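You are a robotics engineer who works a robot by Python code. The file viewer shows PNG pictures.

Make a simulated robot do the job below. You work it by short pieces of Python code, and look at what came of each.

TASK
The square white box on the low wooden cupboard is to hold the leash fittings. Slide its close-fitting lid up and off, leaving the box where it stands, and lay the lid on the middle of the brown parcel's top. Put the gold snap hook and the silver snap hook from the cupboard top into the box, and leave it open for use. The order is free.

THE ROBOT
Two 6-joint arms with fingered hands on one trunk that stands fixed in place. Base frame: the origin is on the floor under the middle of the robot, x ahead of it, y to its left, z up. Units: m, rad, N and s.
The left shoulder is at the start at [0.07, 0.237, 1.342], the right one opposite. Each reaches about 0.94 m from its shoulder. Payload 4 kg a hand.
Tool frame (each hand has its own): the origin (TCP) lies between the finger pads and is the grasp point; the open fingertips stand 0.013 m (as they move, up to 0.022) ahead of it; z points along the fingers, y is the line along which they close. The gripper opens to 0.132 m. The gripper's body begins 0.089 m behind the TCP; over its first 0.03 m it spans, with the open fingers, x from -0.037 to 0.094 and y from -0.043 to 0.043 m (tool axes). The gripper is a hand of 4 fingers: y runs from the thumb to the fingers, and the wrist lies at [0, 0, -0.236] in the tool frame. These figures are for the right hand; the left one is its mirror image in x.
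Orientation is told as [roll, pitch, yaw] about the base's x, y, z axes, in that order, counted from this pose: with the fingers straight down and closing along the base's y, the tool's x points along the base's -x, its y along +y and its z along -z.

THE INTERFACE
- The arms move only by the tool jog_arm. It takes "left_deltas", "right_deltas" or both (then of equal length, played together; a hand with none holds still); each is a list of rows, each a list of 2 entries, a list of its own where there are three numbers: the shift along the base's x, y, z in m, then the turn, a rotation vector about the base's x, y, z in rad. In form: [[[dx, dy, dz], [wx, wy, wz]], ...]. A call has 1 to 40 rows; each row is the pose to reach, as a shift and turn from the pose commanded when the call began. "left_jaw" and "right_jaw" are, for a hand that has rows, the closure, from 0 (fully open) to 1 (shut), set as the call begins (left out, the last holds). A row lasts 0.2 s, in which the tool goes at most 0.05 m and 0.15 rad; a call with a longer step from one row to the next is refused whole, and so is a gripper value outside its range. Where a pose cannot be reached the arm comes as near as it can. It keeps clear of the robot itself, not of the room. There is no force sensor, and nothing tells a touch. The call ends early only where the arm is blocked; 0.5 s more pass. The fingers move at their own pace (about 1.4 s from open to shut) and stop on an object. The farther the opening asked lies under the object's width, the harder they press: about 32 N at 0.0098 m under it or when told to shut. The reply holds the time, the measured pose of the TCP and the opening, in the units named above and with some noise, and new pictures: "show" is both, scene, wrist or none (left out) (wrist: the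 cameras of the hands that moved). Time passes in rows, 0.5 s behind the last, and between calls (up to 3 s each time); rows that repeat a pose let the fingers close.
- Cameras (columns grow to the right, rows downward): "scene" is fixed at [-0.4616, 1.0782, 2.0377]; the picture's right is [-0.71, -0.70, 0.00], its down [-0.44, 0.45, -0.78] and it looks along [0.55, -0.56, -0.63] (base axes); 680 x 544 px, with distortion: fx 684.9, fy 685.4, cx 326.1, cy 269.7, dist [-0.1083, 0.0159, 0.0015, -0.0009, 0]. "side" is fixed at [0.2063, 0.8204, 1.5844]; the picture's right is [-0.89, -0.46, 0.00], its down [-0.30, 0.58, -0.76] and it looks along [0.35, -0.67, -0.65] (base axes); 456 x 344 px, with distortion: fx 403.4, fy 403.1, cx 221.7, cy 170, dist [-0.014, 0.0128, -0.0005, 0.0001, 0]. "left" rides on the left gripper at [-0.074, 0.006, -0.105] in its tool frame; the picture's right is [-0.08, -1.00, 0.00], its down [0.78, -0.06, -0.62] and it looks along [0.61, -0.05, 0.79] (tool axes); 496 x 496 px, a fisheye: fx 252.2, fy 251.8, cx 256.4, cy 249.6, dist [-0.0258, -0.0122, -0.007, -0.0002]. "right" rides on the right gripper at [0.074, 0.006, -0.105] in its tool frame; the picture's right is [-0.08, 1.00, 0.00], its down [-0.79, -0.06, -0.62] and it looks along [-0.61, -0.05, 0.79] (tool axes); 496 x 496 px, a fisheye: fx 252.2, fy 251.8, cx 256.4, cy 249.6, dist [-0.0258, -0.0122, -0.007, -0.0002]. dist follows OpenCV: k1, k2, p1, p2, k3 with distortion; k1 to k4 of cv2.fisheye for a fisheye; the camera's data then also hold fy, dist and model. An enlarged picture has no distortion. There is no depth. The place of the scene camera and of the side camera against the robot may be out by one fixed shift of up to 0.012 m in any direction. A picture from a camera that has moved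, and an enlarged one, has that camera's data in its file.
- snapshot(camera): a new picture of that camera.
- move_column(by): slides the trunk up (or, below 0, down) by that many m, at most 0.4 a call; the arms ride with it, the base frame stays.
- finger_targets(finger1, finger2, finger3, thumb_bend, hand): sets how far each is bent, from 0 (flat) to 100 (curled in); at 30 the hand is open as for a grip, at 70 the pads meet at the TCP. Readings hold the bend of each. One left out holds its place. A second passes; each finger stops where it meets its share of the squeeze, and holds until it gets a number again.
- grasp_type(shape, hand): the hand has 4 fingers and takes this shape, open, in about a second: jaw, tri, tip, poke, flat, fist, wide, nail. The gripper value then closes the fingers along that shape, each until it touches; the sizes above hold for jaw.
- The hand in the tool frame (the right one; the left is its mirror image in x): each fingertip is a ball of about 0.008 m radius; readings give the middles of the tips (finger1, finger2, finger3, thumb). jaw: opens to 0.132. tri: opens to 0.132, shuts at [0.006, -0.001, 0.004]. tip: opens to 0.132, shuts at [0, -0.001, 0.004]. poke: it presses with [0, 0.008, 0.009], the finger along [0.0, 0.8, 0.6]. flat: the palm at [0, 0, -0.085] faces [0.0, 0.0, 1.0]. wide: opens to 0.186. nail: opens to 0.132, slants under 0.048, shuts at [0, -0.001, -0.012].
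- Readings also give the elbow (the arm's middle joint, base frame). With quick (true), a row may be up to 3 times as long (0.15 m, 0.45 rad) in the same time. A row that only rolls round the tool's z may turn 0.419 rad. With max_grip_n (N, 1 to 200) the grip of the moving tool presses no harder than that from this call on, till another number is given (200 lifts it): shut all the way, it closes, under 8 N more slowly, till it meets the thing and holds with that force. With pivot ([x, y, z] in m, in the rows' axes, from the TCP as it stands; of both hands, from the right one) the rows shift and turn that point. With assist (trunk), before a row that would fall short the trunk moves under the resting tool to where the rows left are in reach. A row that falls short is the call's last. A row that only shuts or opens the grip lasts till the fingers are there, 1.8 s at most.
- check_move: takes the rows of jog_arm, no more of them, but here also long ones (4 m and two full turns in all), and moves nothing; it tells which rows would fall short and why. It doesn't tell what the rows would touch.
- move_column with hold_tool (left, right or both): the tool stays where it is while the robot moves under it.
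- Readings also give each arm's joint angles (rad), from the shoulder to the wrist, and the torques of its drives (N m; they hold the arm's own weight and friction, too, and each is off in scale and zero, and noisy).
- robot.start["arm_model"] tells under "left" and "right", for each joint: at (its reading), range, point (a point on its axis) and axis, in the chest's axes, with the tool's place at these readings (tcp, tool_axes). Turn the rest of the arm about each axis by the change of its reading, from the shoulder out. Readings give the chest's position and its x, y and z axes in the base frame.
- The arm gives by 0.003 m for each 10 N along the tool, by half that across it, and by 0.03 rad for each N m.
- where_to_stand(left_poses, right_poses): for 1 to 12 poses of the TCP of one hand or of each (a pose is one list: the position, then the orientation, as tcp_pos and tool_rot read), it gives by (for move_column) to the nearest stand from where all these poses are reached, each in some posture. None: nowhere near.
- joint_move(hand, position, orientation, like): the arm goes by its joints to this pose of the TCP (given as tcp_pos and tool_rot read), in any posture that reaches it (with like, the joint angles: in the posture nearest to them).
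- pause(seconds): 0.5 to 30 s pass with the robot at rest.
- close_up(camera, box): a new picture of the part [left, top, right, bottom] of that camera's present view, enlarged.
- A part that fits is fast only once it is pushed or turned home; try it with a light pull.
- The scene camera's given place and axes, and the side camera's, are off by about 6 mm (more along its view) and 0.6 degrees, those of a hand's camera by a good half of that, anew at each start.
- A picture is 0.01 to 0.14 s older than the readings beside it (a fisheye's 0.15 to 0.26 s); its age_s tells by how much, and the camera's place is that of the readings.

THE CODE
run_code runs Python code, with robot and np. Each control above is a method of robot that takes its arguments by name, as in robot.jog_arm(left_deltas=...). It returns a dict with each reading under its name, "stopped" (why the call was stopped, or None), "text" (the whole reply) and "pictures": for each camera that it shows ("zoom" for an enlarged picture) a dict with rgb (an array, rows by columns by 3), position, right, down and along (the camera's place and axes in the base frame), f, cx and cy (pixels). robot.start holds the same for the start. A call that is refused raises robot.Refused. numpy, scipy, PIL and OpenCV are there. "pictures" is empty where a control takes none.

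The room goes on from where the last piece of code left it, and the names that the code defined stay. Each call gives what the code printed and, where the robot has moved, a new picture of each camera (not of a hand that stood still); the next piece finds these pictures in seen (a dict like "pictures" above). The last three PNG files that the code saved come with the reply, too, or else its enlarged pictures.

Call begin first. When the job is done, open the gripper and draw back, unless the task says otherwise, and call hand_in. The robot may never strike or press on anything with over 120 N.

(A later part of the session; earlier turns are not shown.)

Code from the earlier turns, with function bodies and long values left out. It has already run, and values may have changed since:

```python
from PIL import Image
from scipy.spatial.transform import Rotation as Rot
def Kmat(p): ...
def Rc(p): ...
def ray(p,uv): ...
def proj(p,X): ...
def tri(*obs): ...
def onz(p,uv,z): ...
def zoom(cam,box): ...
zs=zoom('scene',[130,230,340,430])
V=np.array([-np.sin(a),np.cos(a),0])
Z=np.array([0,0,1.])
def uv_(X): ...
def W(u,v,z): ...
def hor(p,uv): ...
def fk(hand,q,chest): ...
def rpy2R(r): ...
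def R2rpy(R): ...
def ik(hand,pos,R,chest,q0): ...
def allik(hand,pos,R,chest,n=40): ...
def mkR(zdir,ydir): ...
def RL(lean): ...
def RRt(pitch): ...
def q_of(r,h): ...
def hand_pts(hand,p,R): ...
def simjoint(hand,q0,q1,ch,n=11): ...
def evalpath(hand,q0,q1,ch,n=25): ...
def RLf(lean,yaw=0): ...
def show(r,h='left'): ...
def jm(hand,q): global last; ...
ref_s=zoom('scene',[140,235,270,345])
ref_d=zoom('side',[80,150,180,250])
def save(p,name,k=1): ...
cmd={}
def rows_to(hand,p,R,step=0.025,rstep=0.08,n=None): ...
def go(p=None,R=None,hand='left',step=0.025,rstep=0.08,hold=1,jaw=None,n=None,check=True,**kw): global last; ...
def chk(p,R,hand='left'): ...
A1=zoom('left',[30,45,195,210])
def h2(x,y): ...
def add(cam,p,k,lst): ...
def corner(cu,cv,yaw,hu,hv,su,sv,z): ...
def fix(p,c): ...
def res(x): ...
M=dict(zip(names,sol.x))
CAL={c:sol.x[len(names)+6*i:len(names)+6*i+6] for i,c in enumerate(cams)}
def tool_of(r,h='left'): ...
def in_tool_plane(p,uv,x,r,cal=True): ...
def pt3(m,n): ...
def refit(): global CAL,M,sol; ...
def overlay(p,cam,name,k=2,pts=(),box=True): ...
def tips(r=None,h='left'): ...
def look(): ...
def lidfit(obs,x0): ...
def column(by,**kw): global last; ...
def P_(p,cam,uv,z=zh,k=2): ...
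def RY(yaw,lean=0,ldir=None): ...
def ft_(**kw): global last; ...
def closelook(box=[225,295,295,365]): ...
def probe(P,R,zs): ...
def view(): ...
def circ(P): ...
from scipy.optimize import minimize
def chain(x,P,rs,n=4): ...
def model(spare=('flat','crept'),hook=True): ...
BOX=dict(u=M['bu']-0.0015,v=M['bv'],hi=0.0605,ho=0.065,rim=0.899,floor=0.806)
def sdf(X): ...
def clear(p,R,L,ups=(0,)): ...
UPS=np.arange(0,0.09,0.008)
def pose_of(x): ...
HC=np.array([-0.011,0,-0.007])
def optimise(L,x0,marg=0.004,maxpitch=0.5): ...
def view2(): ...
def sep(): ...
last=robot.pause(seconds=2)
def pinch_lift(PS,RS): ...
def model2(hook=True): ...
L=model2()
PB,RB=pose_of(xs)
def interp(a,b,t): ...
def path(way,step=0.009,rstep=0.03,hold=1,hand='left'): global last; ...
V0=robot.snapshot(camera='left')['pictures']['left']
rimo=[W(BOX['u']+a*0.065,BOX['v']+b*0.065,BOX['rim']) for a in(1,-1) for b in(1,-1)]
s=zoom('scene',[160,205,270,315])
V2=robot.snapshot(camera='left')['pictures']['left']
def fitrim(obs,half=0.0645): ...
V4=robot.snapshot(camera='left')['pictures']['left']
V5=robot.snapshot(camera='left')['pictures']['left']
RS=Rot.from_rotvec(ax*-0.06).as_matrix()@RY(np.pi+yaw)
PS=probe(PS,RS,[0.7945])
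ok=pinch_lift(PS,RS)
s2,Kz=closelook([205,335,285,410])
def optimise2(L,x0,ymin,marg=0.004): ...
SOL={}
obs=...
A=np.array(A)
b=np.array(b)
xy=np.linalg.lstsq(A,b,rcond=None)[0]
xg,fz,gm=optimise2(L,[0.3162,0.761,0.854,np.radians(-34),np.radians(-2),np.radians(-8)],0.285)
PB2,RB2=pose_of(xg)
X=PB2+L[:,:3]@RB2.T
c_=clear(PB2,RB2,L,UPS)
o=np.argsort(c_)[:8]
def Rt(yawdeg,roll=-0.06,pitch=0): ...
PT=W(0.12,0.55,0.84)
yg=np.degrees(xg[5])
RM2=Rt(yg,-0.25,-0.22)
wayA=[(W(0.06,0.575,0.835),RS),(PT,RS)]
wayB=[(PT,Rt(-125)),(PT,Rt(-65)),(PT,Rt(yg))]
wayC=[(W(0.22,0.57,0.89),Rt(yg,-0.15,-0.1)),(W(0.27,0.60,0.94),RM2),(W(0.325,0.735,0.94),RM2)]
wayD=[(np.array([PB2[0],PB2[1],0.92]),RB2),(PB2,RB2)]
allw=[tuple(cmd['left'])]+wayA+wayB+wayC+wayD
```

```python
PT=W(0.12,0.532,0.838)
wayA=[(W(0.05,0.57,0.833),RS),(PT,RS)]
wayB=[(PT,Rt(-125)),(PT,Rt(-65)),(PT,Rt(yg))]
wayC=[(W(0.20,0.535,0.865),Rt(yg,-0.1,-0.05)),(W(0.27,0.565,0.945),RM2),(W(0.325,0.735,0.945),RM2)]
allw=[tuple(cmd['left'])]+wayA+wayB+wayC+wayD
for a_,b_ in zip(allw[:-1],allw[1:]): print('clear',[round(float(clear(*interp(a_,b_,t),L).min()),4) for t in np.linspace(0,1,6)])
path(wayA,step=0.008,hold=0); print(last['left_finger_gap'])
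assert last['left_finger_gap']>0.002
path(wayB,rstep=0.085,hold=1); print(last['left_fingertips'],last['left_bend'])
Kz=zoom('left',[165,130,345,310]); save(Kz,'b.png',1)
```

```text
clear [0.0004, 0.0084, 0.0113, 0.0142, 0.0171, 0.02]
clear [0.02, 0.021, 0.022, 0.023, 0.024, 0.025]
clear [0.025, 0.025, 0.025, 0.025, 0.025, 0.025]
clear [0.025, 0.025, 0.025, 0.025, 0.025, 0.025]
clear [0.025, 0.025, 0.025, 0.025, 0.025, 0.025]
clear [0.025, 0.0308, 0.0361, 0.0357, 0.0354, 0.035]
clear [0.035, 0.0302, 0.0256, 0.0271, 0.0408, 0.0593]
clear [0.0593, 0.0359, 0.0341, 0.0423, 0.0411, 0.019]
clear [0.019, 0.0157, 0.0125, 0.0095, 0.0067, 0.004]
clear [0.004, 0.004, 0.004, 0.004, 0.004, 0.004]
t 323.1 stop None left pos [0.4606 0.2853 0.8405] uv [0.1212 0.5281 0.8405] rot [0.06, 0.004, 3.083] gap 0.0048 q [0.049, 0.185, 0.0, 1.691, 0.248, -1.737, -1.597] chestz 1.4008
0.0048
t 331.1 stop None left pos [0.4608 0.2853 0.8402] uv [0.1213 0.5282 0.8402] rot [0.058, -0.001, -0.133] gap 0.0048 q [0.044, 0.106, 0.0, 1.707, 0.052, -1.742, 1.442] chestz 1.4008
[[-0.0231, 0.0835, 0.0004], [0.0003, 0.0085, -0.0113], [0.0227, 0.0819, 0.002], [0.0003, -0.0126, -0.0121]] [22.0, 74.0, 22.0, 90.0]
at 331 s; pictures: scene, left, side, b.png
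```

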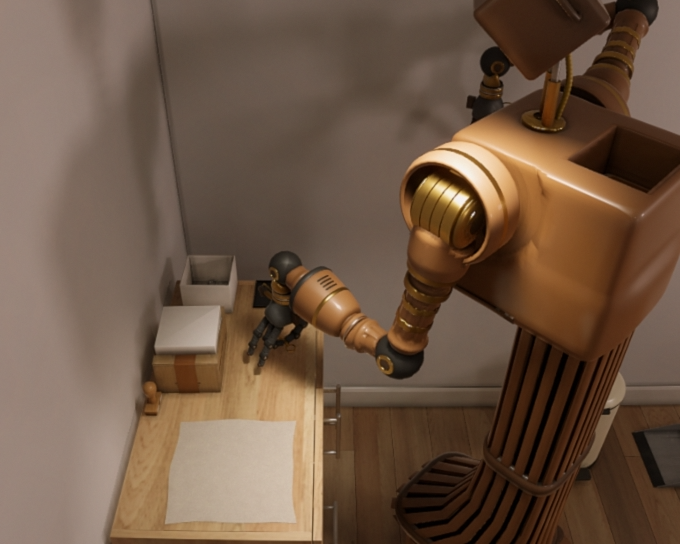

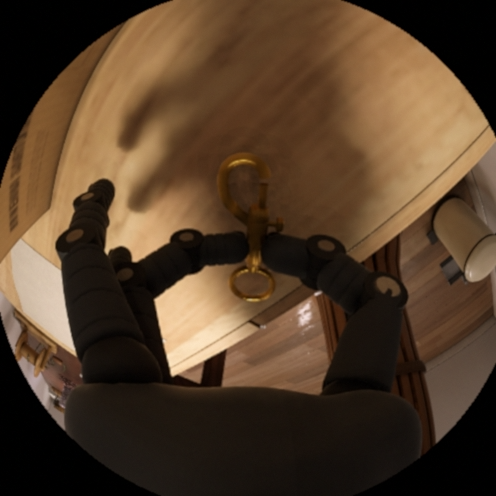

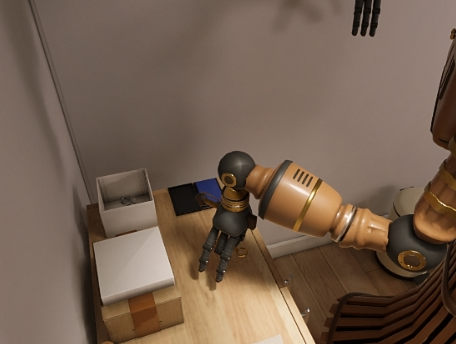

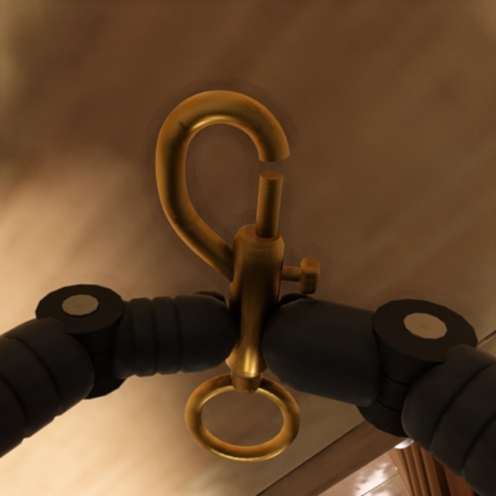

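```python
path(wayC[:2],step=0.009,hold=0); assert last['left_finger_gap']>0.002
path(wayC[2:],step=0.009,hold=1); assert last['left_finger_gap']>0.002
column(-0.16,hold_tool='left')
path(wayD[:1],step=0.004,rstep=0.03,hold=4); print(last['left_fingertips'],last['left_bend'])
rimo=[W(BOX['u']+a*0.0645,BOX['v']+b*0.0645,BOX['rim']) for a in(1,-1) for b in(1,-1)]
V6=robot.snapshot(camera='left')['pictures']['left']; overlay(V6,'left','a.png',pts=rimo,box=False)
s=zoom('scene',[160,215,260,315]); overlay(s,'scene','b.png',pts=rimo+list(tips()),box=False)
```

```text
left hand would fall short: row 18, 19, 20, 21, 22, 23 (row 18: the arm would meet the robot's body; short by 0.006 m and 0.017 rad; no clear posture reaches the last pose from here; it does with the tool turned by [-0.262, 0.035, -0.052] rad about the base axes; with assist the robot looks for a place from which the rows are in reach)
left fingertips at the last pose, as now bent (base frame): [[0.619, 0.281, 0.971], [0.588, 0.21, 0.959], [0.575, 0.287, 0.959], [0.586, 0.188, 0.956]]
Traceback (most recent call last):
  File "code77", line 2, in <module>
    path(wayC[:2],step=0.009,hold=0); assert last['left_finger_gap']>0.002
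    ~~~~^^^^^^^^^^^^^^^^^^^^^^^^^^^^
  File "code64", line 12, in path
    if not t.startswith('every row'): print(t); raise RuntimeError('reach')
                                                ^^^^^^^^^^^^^^^^^^^^^^^^^^^
RuntimeError: reach
at 331 s; pictures: scene, side
```

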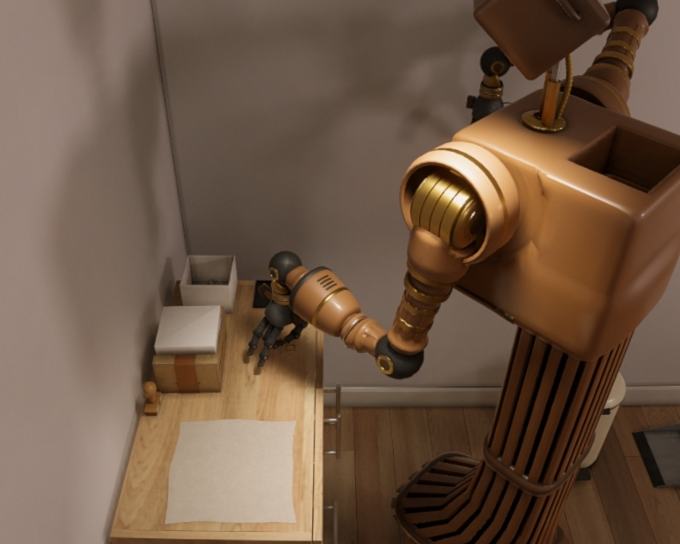

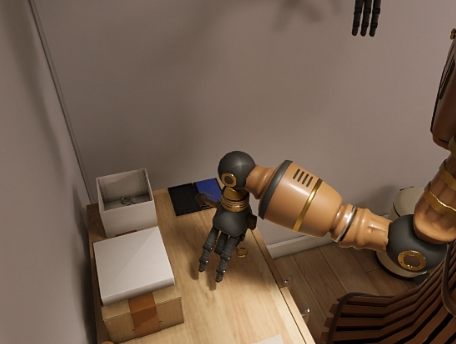

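```python
RM2=Rt(yg,-0.12,-0.22)
wayC=[(np.array([0.51,0.26,0.88]),Rt(yg,-0.06,-0.08)),(np.array([0.56,0.255,0.955]),RM2),(np.array([0.75,0.29,0.955]),RM2)]
allw=[tuple(cmd['left'])]+wayC+wayD
for a_,b_ in zip(allw[:-1],allw[1:]): print('clear',[round(float(clear(*interp(a_,b_,t),L).min()),4) for t in np.linspace(0,1,6)])
mc=min(clear(*interp(a_,b_,t),L).min() for a_,b_ in zip(allw[:3],allw[1:4]) for t in np.linspace(0,1,11)); print(mc)
rows=[]
for p_,R_ in wayC: rows.append([list(map(float,p_-cmd['left'][0])),list(map(float,Rot.from_matrix(R_@cmd['left'][1].T).as_rotvec()))])
print(robot.check_move(left_deltas=rows)['text'])
print(robot.where_to_stand(left_poses=[list(map(float,np.r_[p_,R2rpy(R_)])) for p_,R_ in [wayC[-1]]+wayD])['text'])
```

```text
clear [0.025, 0.033, 0.0318, 0.0293, 0.0268, 0.0243]
clear [0.0243, 0.0184, 0.0134, 0.0185, 0.0251, 0.0356]
clear [0.0356, 0.0245, 0.0218, 0.026, 0.0402, 0.0122]
clear [0.0122, 0.0097, 0.0077, 0.0061, 0.0049, 0.004]
clear [0.004, 0.004, 0.004, 0.004, 0.004, 0.004]
0.012224363963338489
every row is in reach
left fingertips at the last pose, as now bent (base frame): [[0.78, 0.367, 0.97], [0.747, 0.296, 0.968], [0.735, 0.372, 0.959], [0.744, 0.274, 0.967]]
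by: None
at 331 s; pictures: scene, side
```

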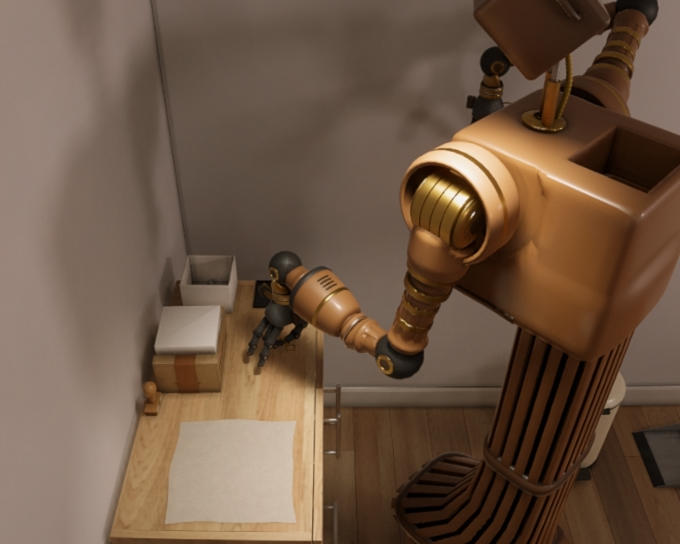

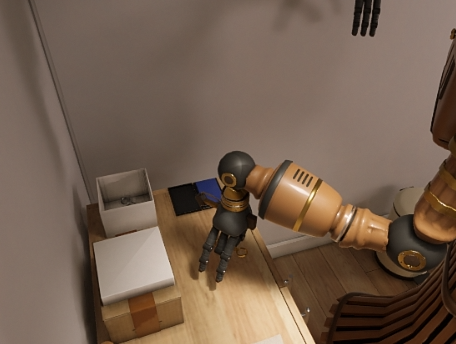

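```python
def ws(*poses): return robot.where_to_stand(left_poses=[list(map(float,np.r_[p_,R2rpy(R_)])) for p_,R_ in poses])['text']
print('above',ws(wayC[-1])); print('tilted',ws(wayD[0])); print('low',ws(wayD[1])); print('silver pose',ws((PB,RB))); print('two',ws(*wayD))
for pit in[-6,-10]:
    R_=Rt(yg,xg[3],np.radians(pit)); print(pit,ws((PB2,R_)),ws((wayD[0][0],R_),(PB2,R_)))
```

```text
above by: -0.2
tilted by: None
low by: None
silver pose by: None
two by: None
-6 by: -0.3 by: -0.3
-10 by: -0.3 by: -0.3
at 331 s; pictures: scene, side
```

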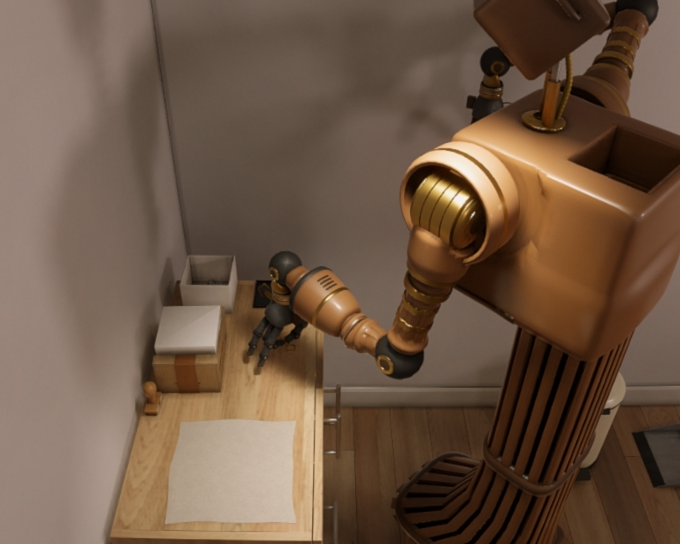

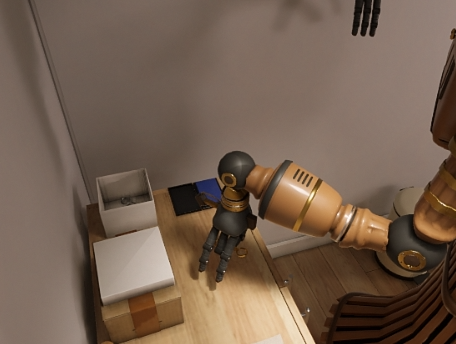

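```python
path(wayC[:2],step=0.009,hold=0); assert last['left_finger_gap']>0.002
path(wayC[2:],step=0.009,hold=1); assert last['left_finger_gap']>0.002
column(-0.17,hold_tool='left')
path(wayD[:1],step=0.004,rstep=0.03,hold=4); print(last['left_fingertips'],last['left_bend'])
rimo=[W(BOX['u']+a*0.0645,BOX['v']+b*0.0645,BOX['rim']) for a in(1,-1) for b in(1,-1)]
V6=robot.snapshot(camera='left')['pictures']['left']; overlay(V6,'left','a.png',pts=rimo,box=False)
s=zoom('scene',[160,215,260,315]); overlay(s,'scene','b.png',pts=rimo+list(tips()),box=False)
```

```text
t 335.4 stop None left pos [0.5587 0.2535 0.9575] uv [0.2128 0.5754 0.9575] rot [0.119, -0.222, -0.135] gap 0.0048 q [0.237, -0.016, 0.0, 1.805, -0.106, -1.805, 1.414] chestz 1.4008
t 340.3 stop None left pos [0.7458 0.2888 0.9556] uv [0.3193 0.7333 0.9556] rot [0.119, -0.22, -0.135] gap 0.0048 q [0.805, 0.052, 0.0, 0.892, -0.044, -1.461, 1.415] chestz 1.4008
t 343.4 stop None left pos [0.7472 0.2903 0.958 ] uv [0.3192 0.7353 0.958 ] rot [0.119, -0.222, -0.135] gap 0.0048 q [0.949, 0.061, 0.0, 1.131, -0.044, -1.841, 1.388] chestz 1.2304
t 347.9 stop None left pos [0.762  0.3095 0.9224] uv [0.316  0.7593 0.9224] rot [0.599, -0.039, -0.135] gap 0.0048 q [1.052, -0.091, 0.0, 0.714, -0.642, -1.665, 1.429] chestz 1.2305
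[[-0.0231, 0.0835, 0.0004], [0.0003, 0.0085, -0.0113], [0.0227, 0.0819, 0.002], [0.0003, -0.0126, -0.0121]] [22.0, 74.0, 22.0, 90.0]
at 348 s; pictures: scene, right, left, side, a.png, b.png
```

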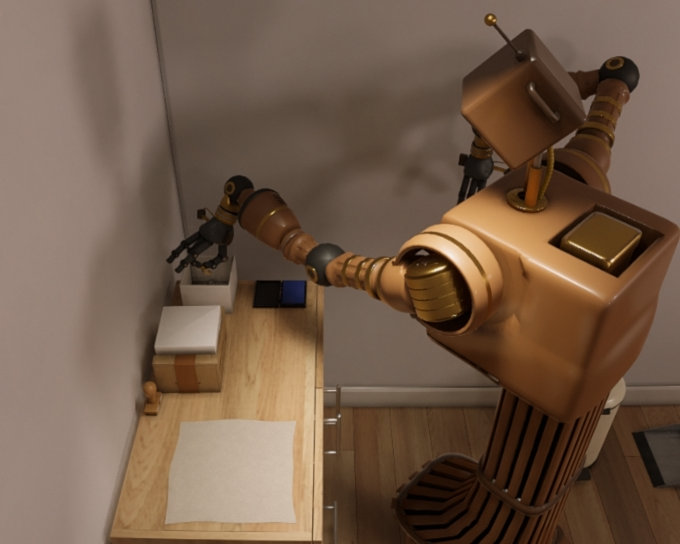

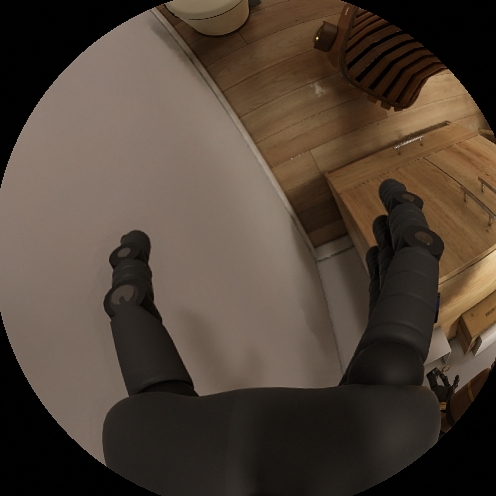

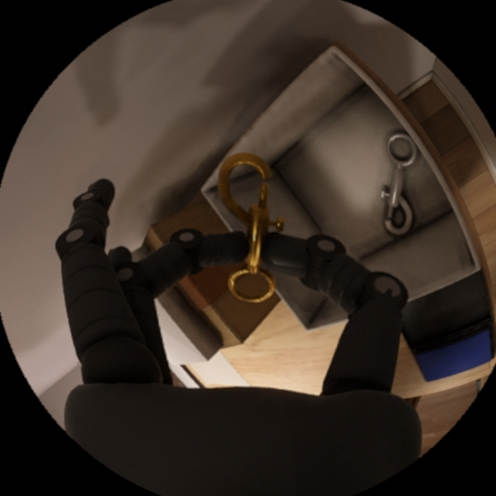

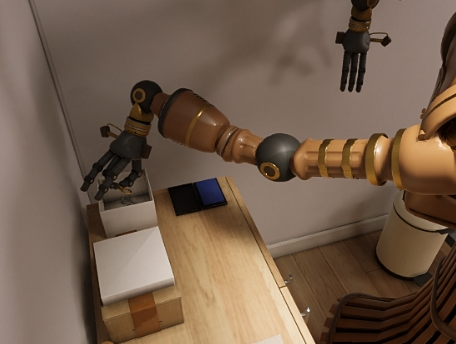

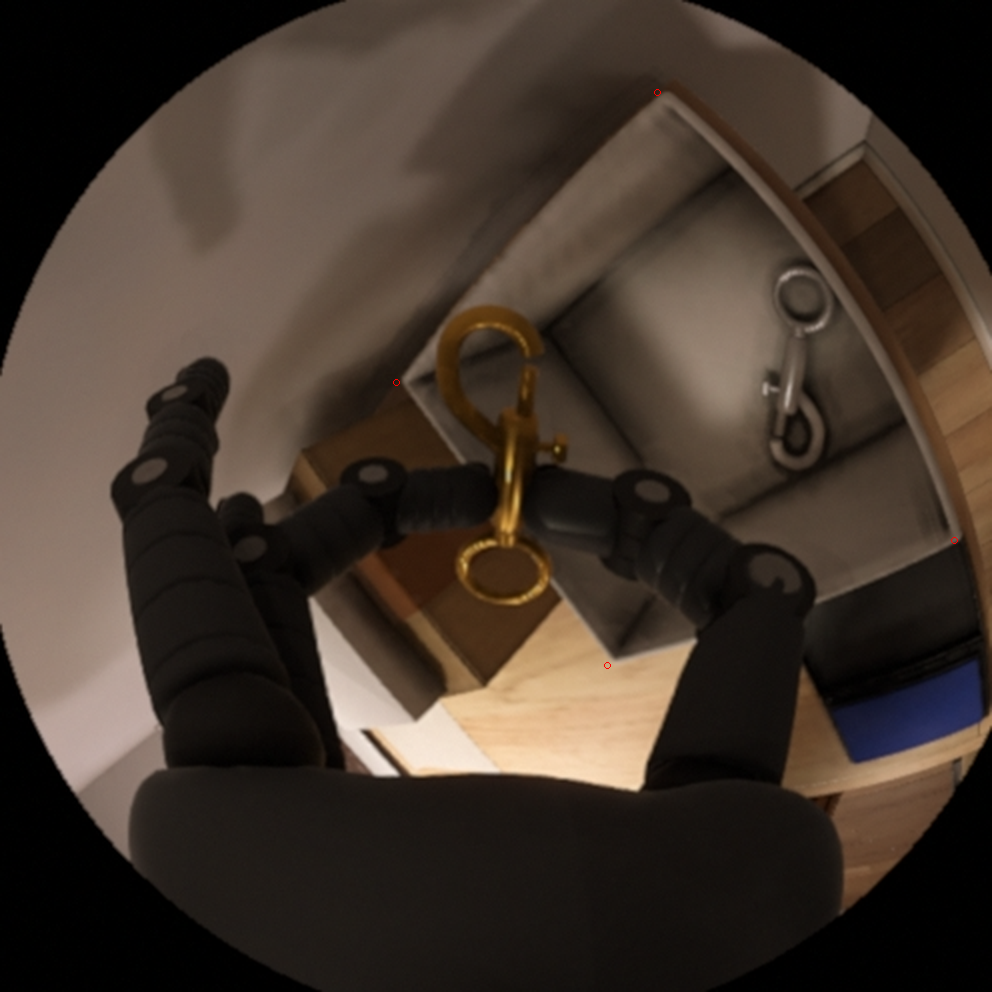

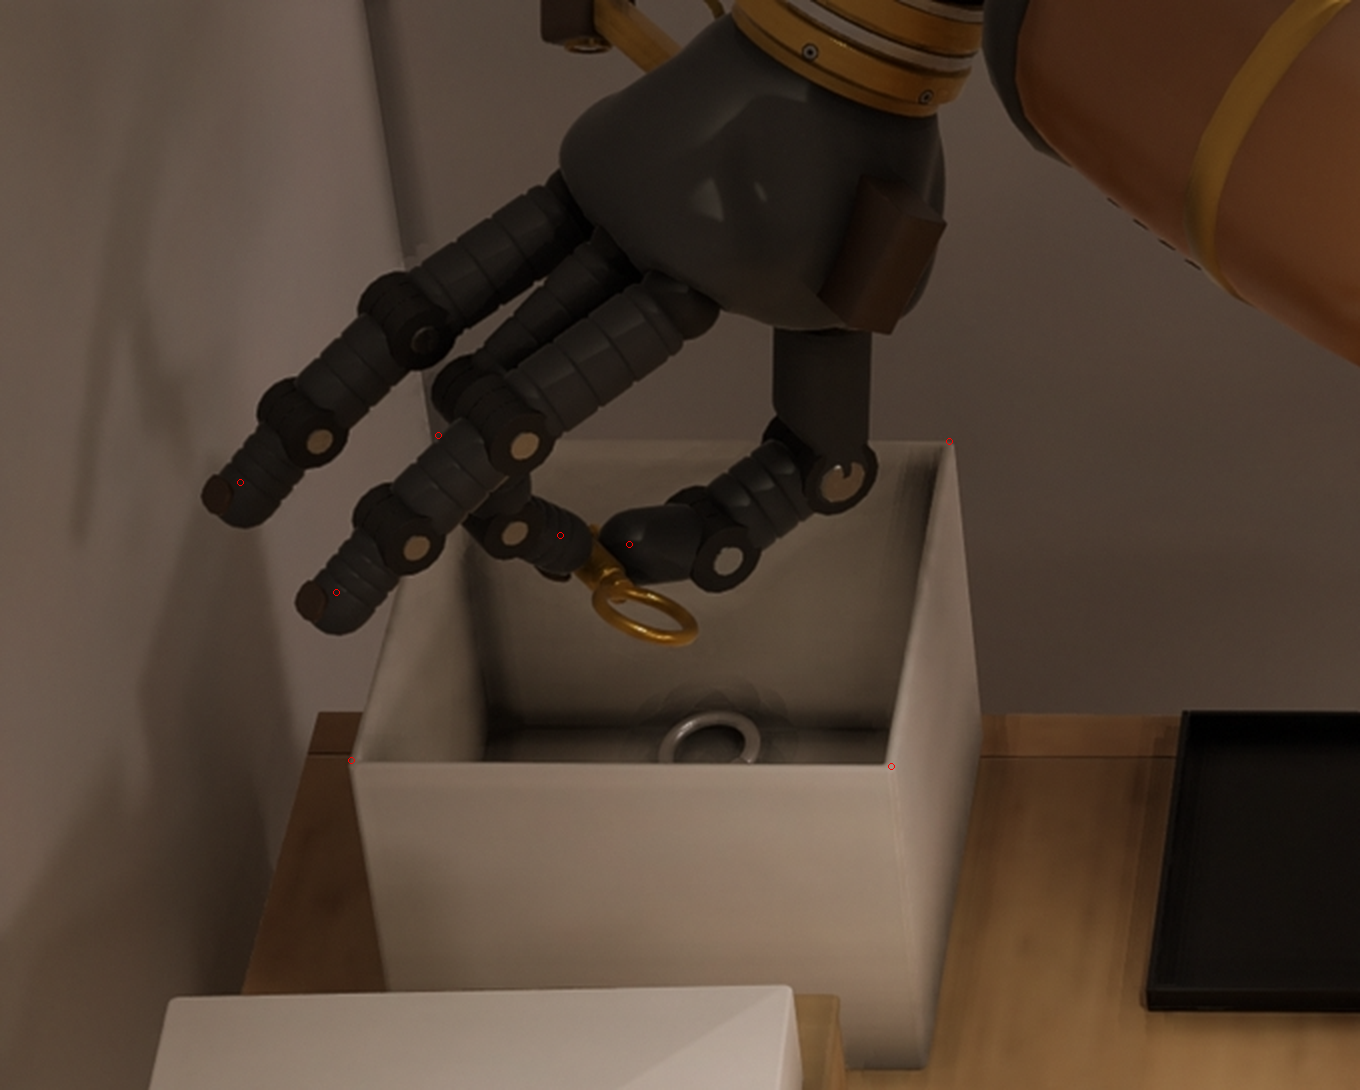

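```python
print(fitrim([(V6,(-1,1),(403,380)),(V6,(1,1),(664,90)),(V6,(1,-1),(958,541)),(V6,(-1,-1),(615,660))]))
d=zoom('side',[75,105,175,205]); save(d,'a.png',2)
t,R=tool_of(last)
for uv in[(890,333),(820,297),(946,224),(868,178)]:
    o,dd=ray(fix(s,CAL['scene']),h2(*uv)); o=(o-t)@R; dd=dd@R
    print(uv,[ (o+dd*(x-o[0])/dd[0]).round(3) for x in(0.035,0.045,0.055)])
```

```text
(array([ 0.3421,  0.7422, -0.0005,  0.8962]), np.float64(0.0009686003242391494))
(890, 333) [array([ 0.035, -0.024, -0.095]), array([ 0.045, -0.014, -0.099]), array([ 0.055, -0.005, -0.103])]
(820, 297) [array([ 0.035,  0.001, -0.1  ]), array([ 0.045,  0.011, -0.105]), array([ 0.055,  0.02 , -0.109])]
(946, 224) [array([ 0.035, -0.024, -0.125]), array([ 0.045, -0.014, -0.129]), array([ 0.055, -0.005, -0.133])]
(868, 178) [array([ 0.035,  0.005, -0.132]), array([ 0.045,  0.014, -0.136]), array([ 0.055,  0.024, -0.14 ])]
at 348 s; pictures: a.png
```

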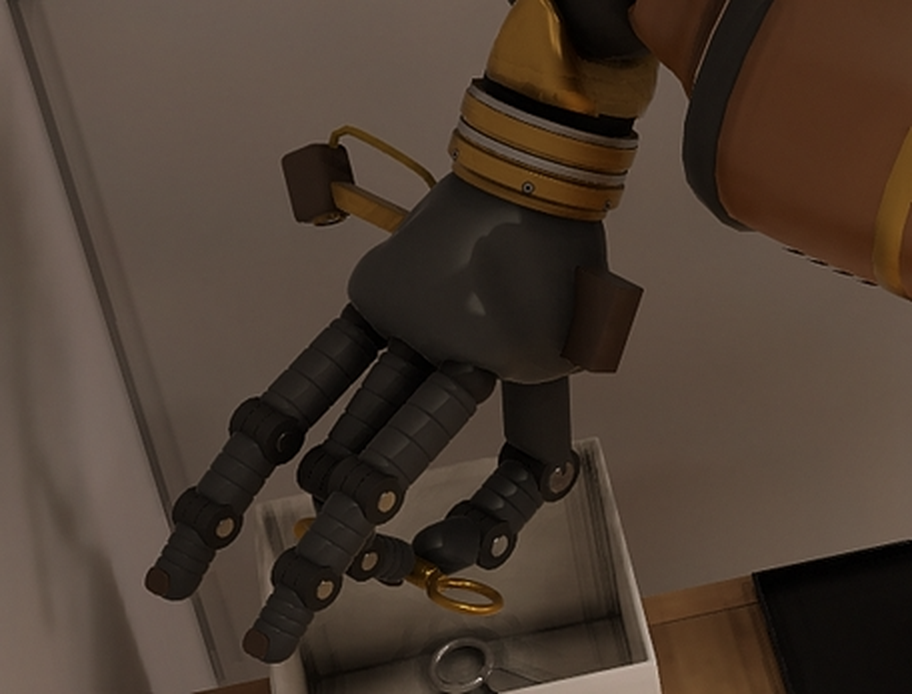

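```python
P=W(0.3174,0.7612,0.92); path([(P,RB2),(P-Z*0.035,RB2)],step=0.004,hold=2); print(last['left_fingertips'],last['left_joint torques'])
P[2]=0.866; path([(P,RB2)],step=0.004,hold=3); print(last['left_fingertips'],last['left_joint torques'])
V7=robot.snapshot(camera='left')['pictures']['left']; overlay(V7,'left','a.png',pts=rimo,box=False)
s=zoom('scene',[160,215,260,315]); overlay(s,'scene','b.png',pts=rimo,box=False)
```

```text
t 350.5 stop None left pos [0.7608 0.3092 0.8863] uv [0.3154 0.7583 0.8863] rot [0.599, -0.04, -0.135] gap 0.0048 q [1.042, -0.089, 0.0, 0.63, -0.641, -1.588, 1.485] chestz 1.2305
[[-0.0231, 0.0835, 0.0004], [0.0003, 0.0085, -0.0113], [0.0227, 0.0819, 0.002], [0.0003, -0.0126, -0.0121]] [28.22, -0.81, 0.1, 8.45, -0.9, 0.13, 0.11]
t 352.2 stop None left pos [0.763  0.3094 0.8685] uv [0.3168 0.76   0.8685] rot [0.599, -0.039, -0.135] gap 0.0048 q [1.044, -0.089, 0.0, 0.574, -0.639, -1.546, 1.517] chestz 1.2305
[[-0.0231, 0.0835, 0.0004], [0.0003, 0.0085, -0.0113], [0.0227, 0.0819, 0.002], [0.0003, -0.0126, -0.0121]] [27.9, -0.9, -0.39, 8.37, -0.79, 0.11, 0.08]
at 352 s; pictures: scene, left, side, a.png, b.png
```

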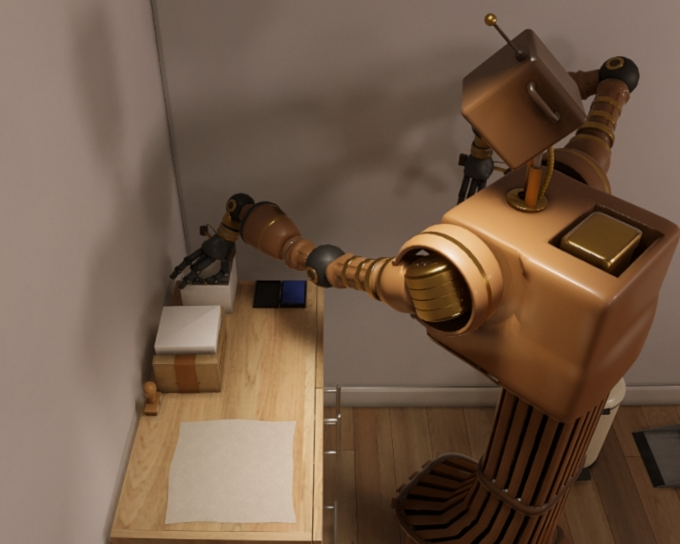

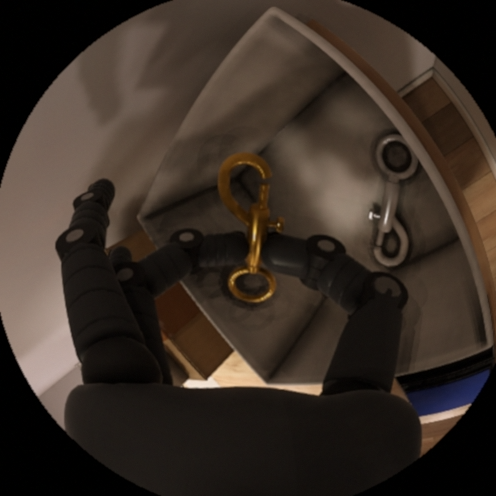

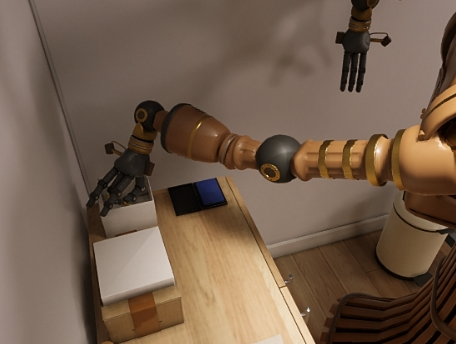

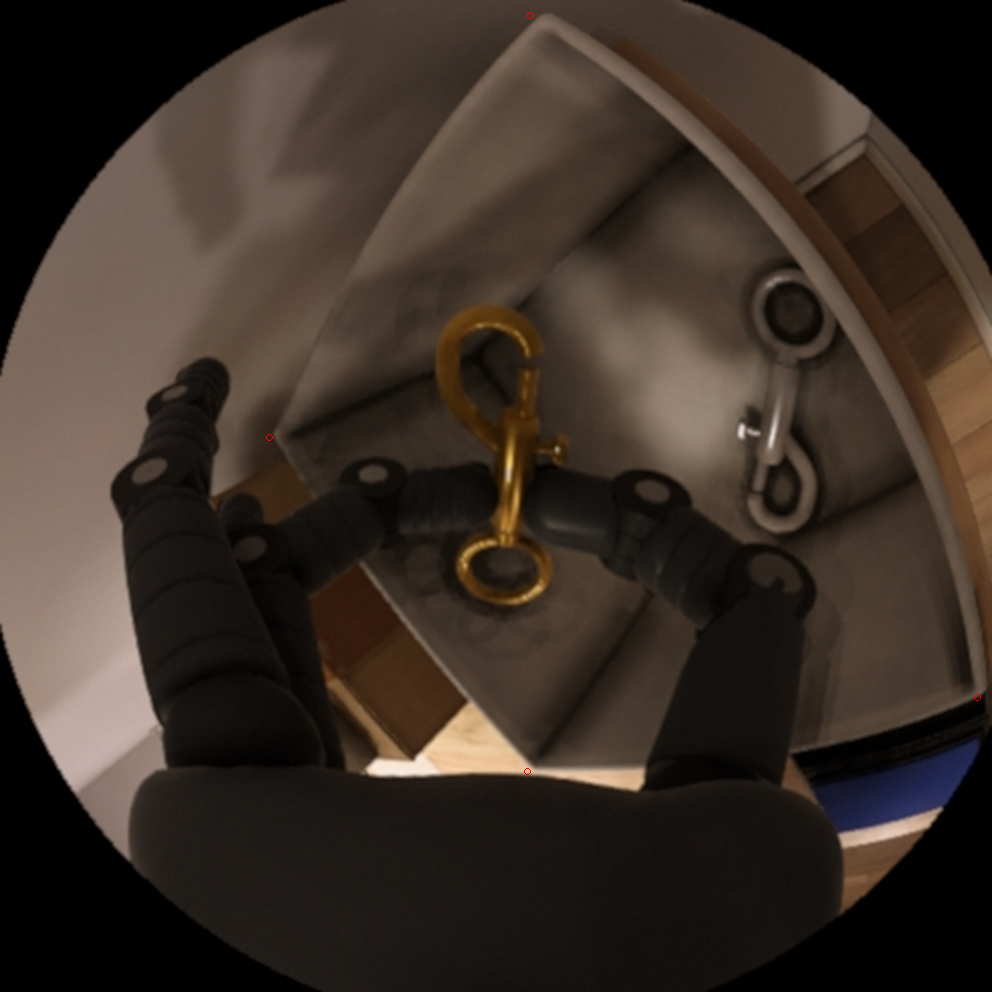

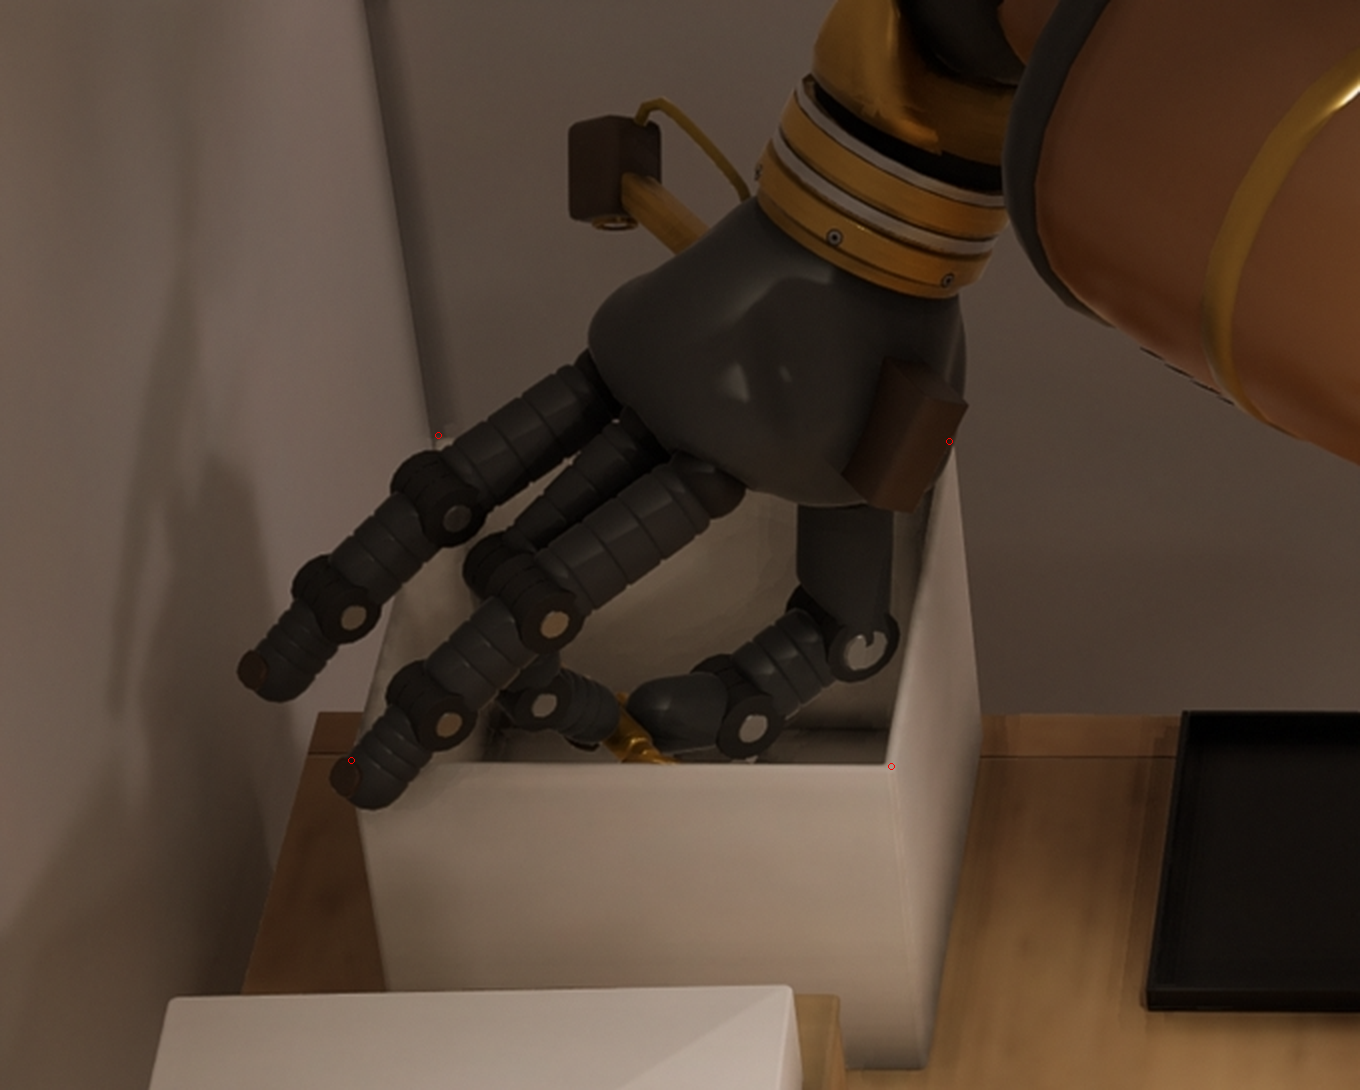

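```python
P[2]=0.852; path([(P,RB2)],step=0.003,hold=2); print(last['left_fingertips'],last['left_joint torques'])
go(jaw=0.87,hold=9); print(last['left_fingertips'],last['left_bend'])
V8=robot.snapshot(camera='left')['pictures']['left']; overlay(V8,'left','a.png',pts=rimo,box=False)
```

```text
t 353.7 stop None left pos [0.7612 0.3092 0.8546] uv [0.3156 0.7586 0.8546] rot [0.599, -0.04, -0.135] gap 0.0048 q [1.049, -0.086, 0.0, 0.524, -0.639, -1.508, 1.543] chestz 1.2305
[[-0.0231, 0.0835, 0.0004], [0.0003, 0.0085, -0.0113], [0.0227, 0.0819, 0.002], [0.0003, -0.0126, -0.0121]] [28.31, 0.14, -0.02, 8.5, -0.84, 0.07, 0.06]
t 356.7 stop None left pos [0.7615 0.3092 0.8542] uv [0.3159 0.7588 0.8542] rot [0.599, -0.04, -0.135] gap 0.0167 q [1.051, -0.086, 0.0, 0.517, -0.639, -1.504, 1.545] chestz 1.2305
   err uvz [-0.0015 -0.0024  0.0022] rerr [-0.0019 -0.0003  0.0018]
[[-0.0229, 0.0944, -0.0052], [-0.0004, 0.0162, -0.0097], [0.0233, 0.1036, -0.0121], [0.0004, -0.0185, -0.0128]] [7.0, 71.0, 0.0, 54.0]
at 357 s; pictures: scene, left, side, a.png
```

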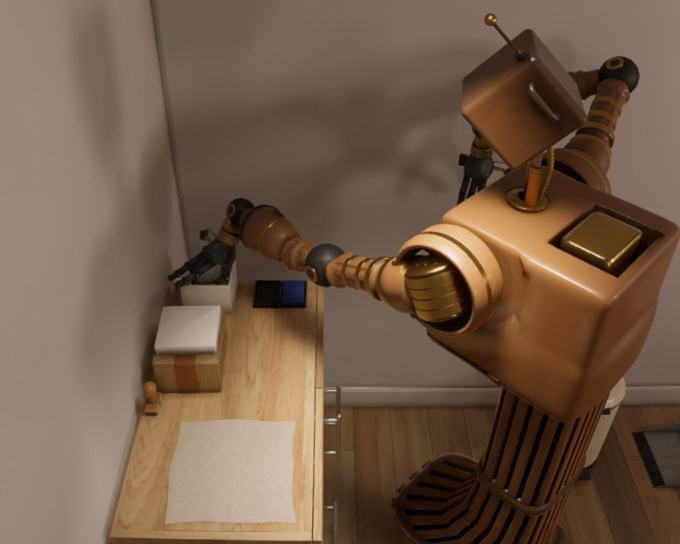

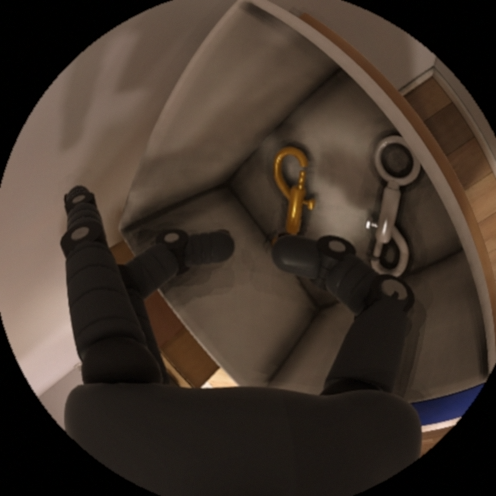

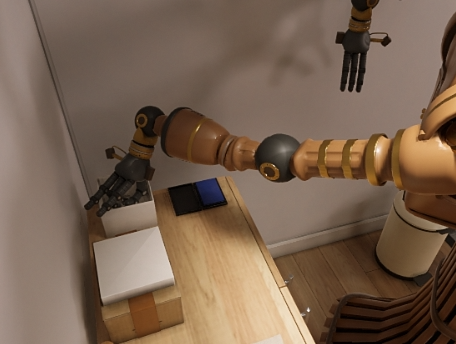

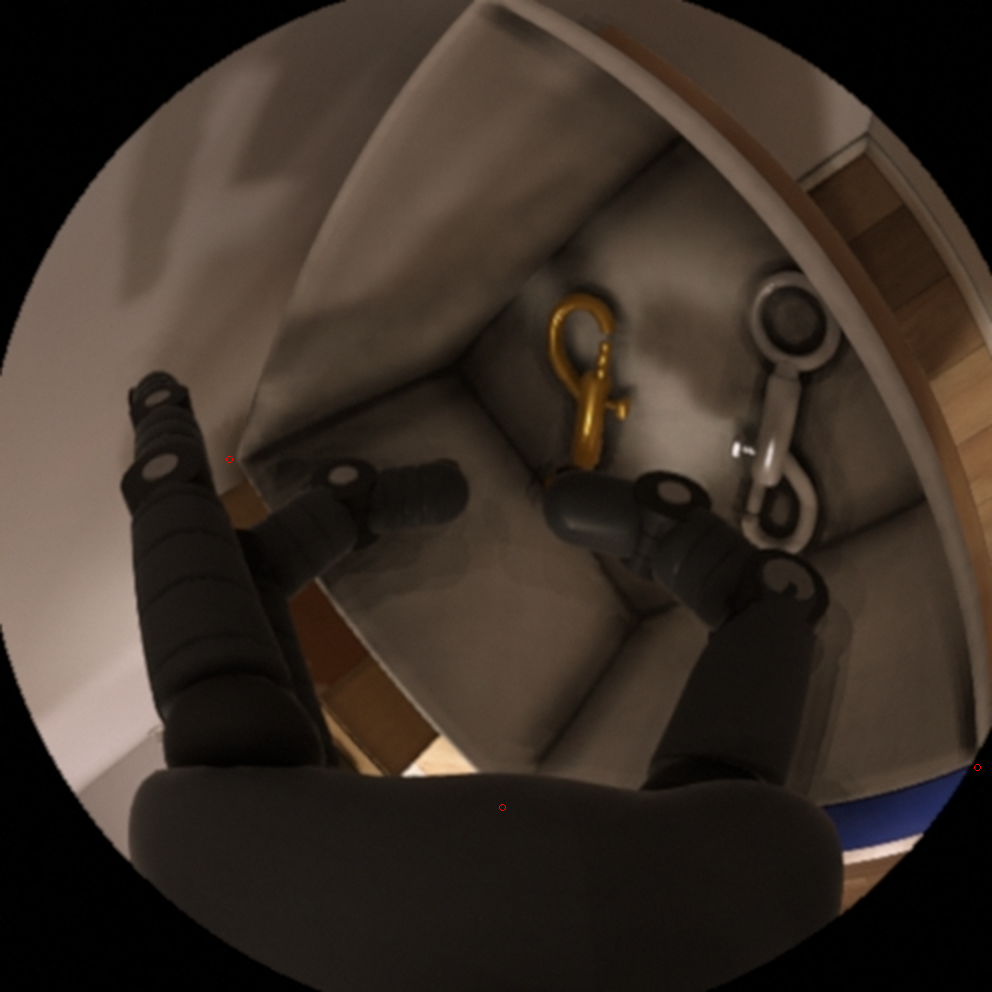

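```python
Pu=P.copy(); Pu[2]=0.93
path([(Pu,RB2),(np.array([0.735,0.275,0.975]),Rt(yg,-0.15,-0.22))],step=0.007,rstep=0.05,hold=3)
Fin=zoom('left',[150,10,420,280]); save(Fin,'a.png',2)
```

```text
t 361.8 stop None left pos [0.7332 0.2722 0.9771] uv [0.3222 0.7126 0.9771] rot [0.15, -0.218, -0.139] gap 0.0167 q [0.932, 0.017, 0.0, 1.227, -0.112, -1.92, 1.386] chestz 1.2305
at 362 s; pictures: scene, left, side, a.png
```

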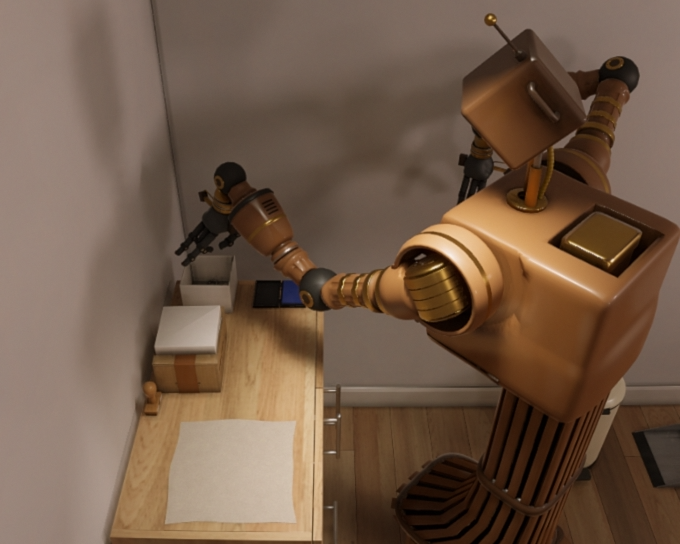

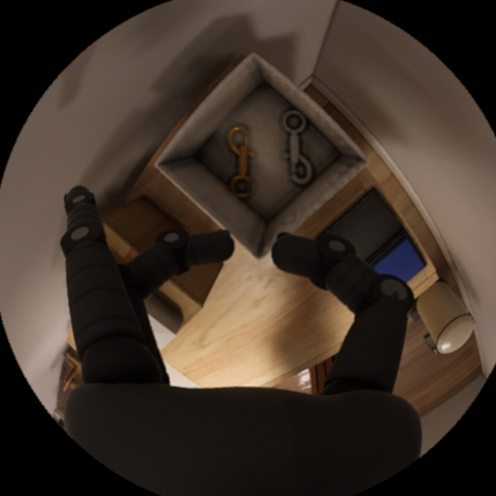

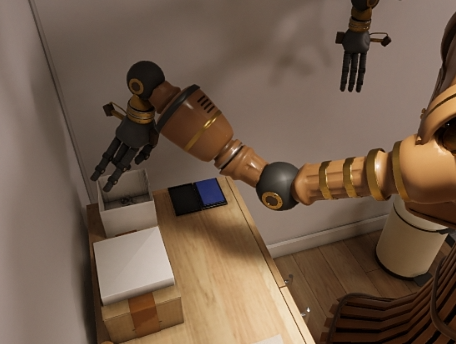

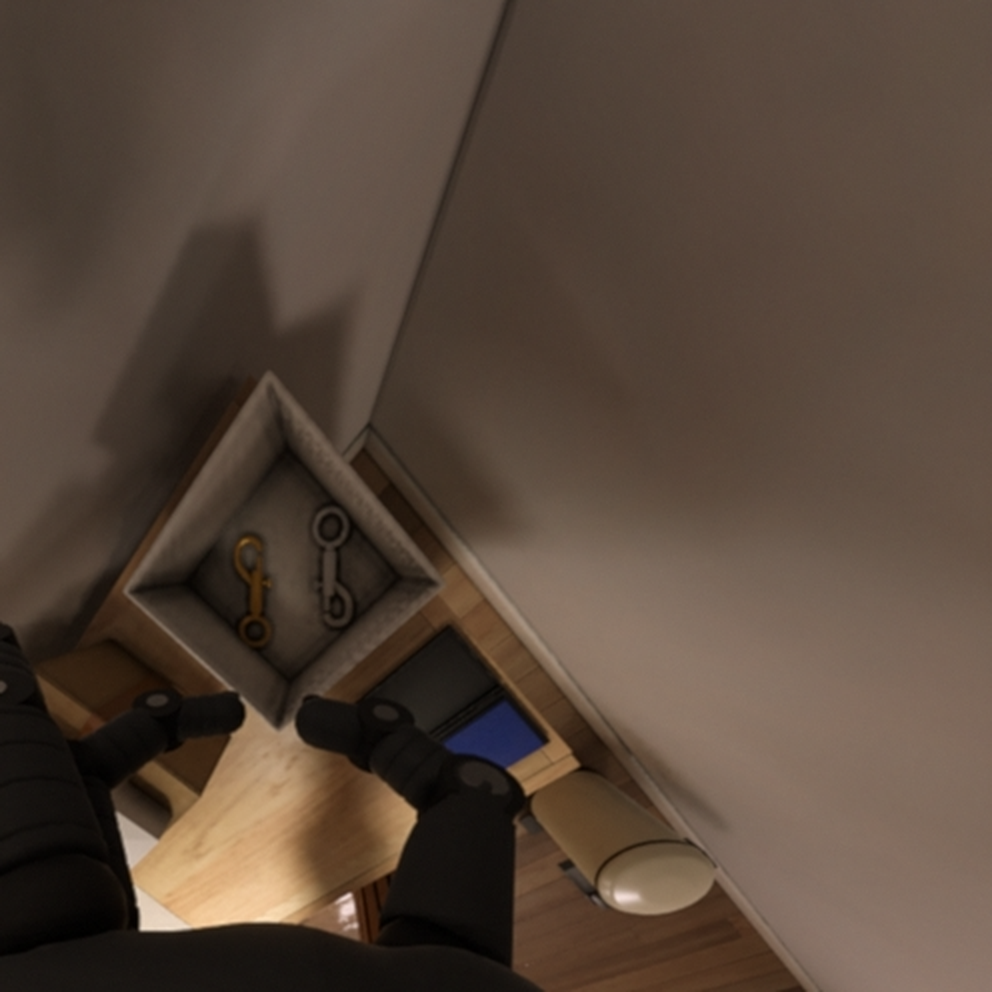

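```python
column(0.13)
path([(np.array([0.60,0.25,1.12]),Rt(yg,-0.05,-0.6))],step=0.02,rstep=0.06,hold=1)
go(hold=0,max_grip_n=200)
last=robot.grasp_type(shape='jaw',hand='left'); last=robot.pause(seconds=2); print(last['left_finger_gap'],last['right_finger_gap'],last['left_tcp_pos'])
s=zoom('scene',[130,230,340,430]); d=zoom('side',[80,160,240,344])
lidc=[corner(M['pu'],M['pv'],M['pyaw'],0.069,0.069,a,b,M['ptz']+0.0015+h) for a in(1,-1) for b in(1,-1) for h in(0,0.0273)]
basec=[pt3(M,('bb',a,b)) for a in(1,-1) for b in(1,-1)]
overlay(d,'side','b.png',pts=lidc+basec,box=False)
Image.fromarray(np.hstack([zs['rgb'],s['rgb']])).save('a.png')
overlay(s,'scene','c.png',pts=lidc+basec,box=False)
```

```text
t 364.0 stop None left pos [0.7335 0.2735 1.1062] uv [0.3215 0.7137 1.1062] rot [0.15, -0.218, -0.139] gap 0.0167 q [0.93, 0.017, 0.0, 1.227, -0.112, -1.918, 1.386] chestz 1.3609
t 366.0 stop None left pos [0.5975 0.2482 1.1201] uv [0.2439 0.5993 1.1201] rot [0.055, -0.604, -0.138] gap 0.0167 q [0.429, 0.089, 0.0, 2.128, 0.122, -1.946, 1.517] chestz 1.361
t 366.4 stop None left pos [0.597  0.2487 1.1204] uv [0.2432 0.5993 1.1204] rot [0.055, -0.604, -0.138] gap 0.0167 q [0.429, 0.089, 0.0, 2.126, 0.122, -1.946, 1.517] chestz 1.3607
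   err uvz [-0.0012 -0.003   0.0004] rerr [ 0.0035 -0.0045  0.0017]
0.1315 0.1314 [0.5971, 0.2487, 1.1204]
at 369 s; pictures: scene, right, left, side, b.png, a.png, c.png
```

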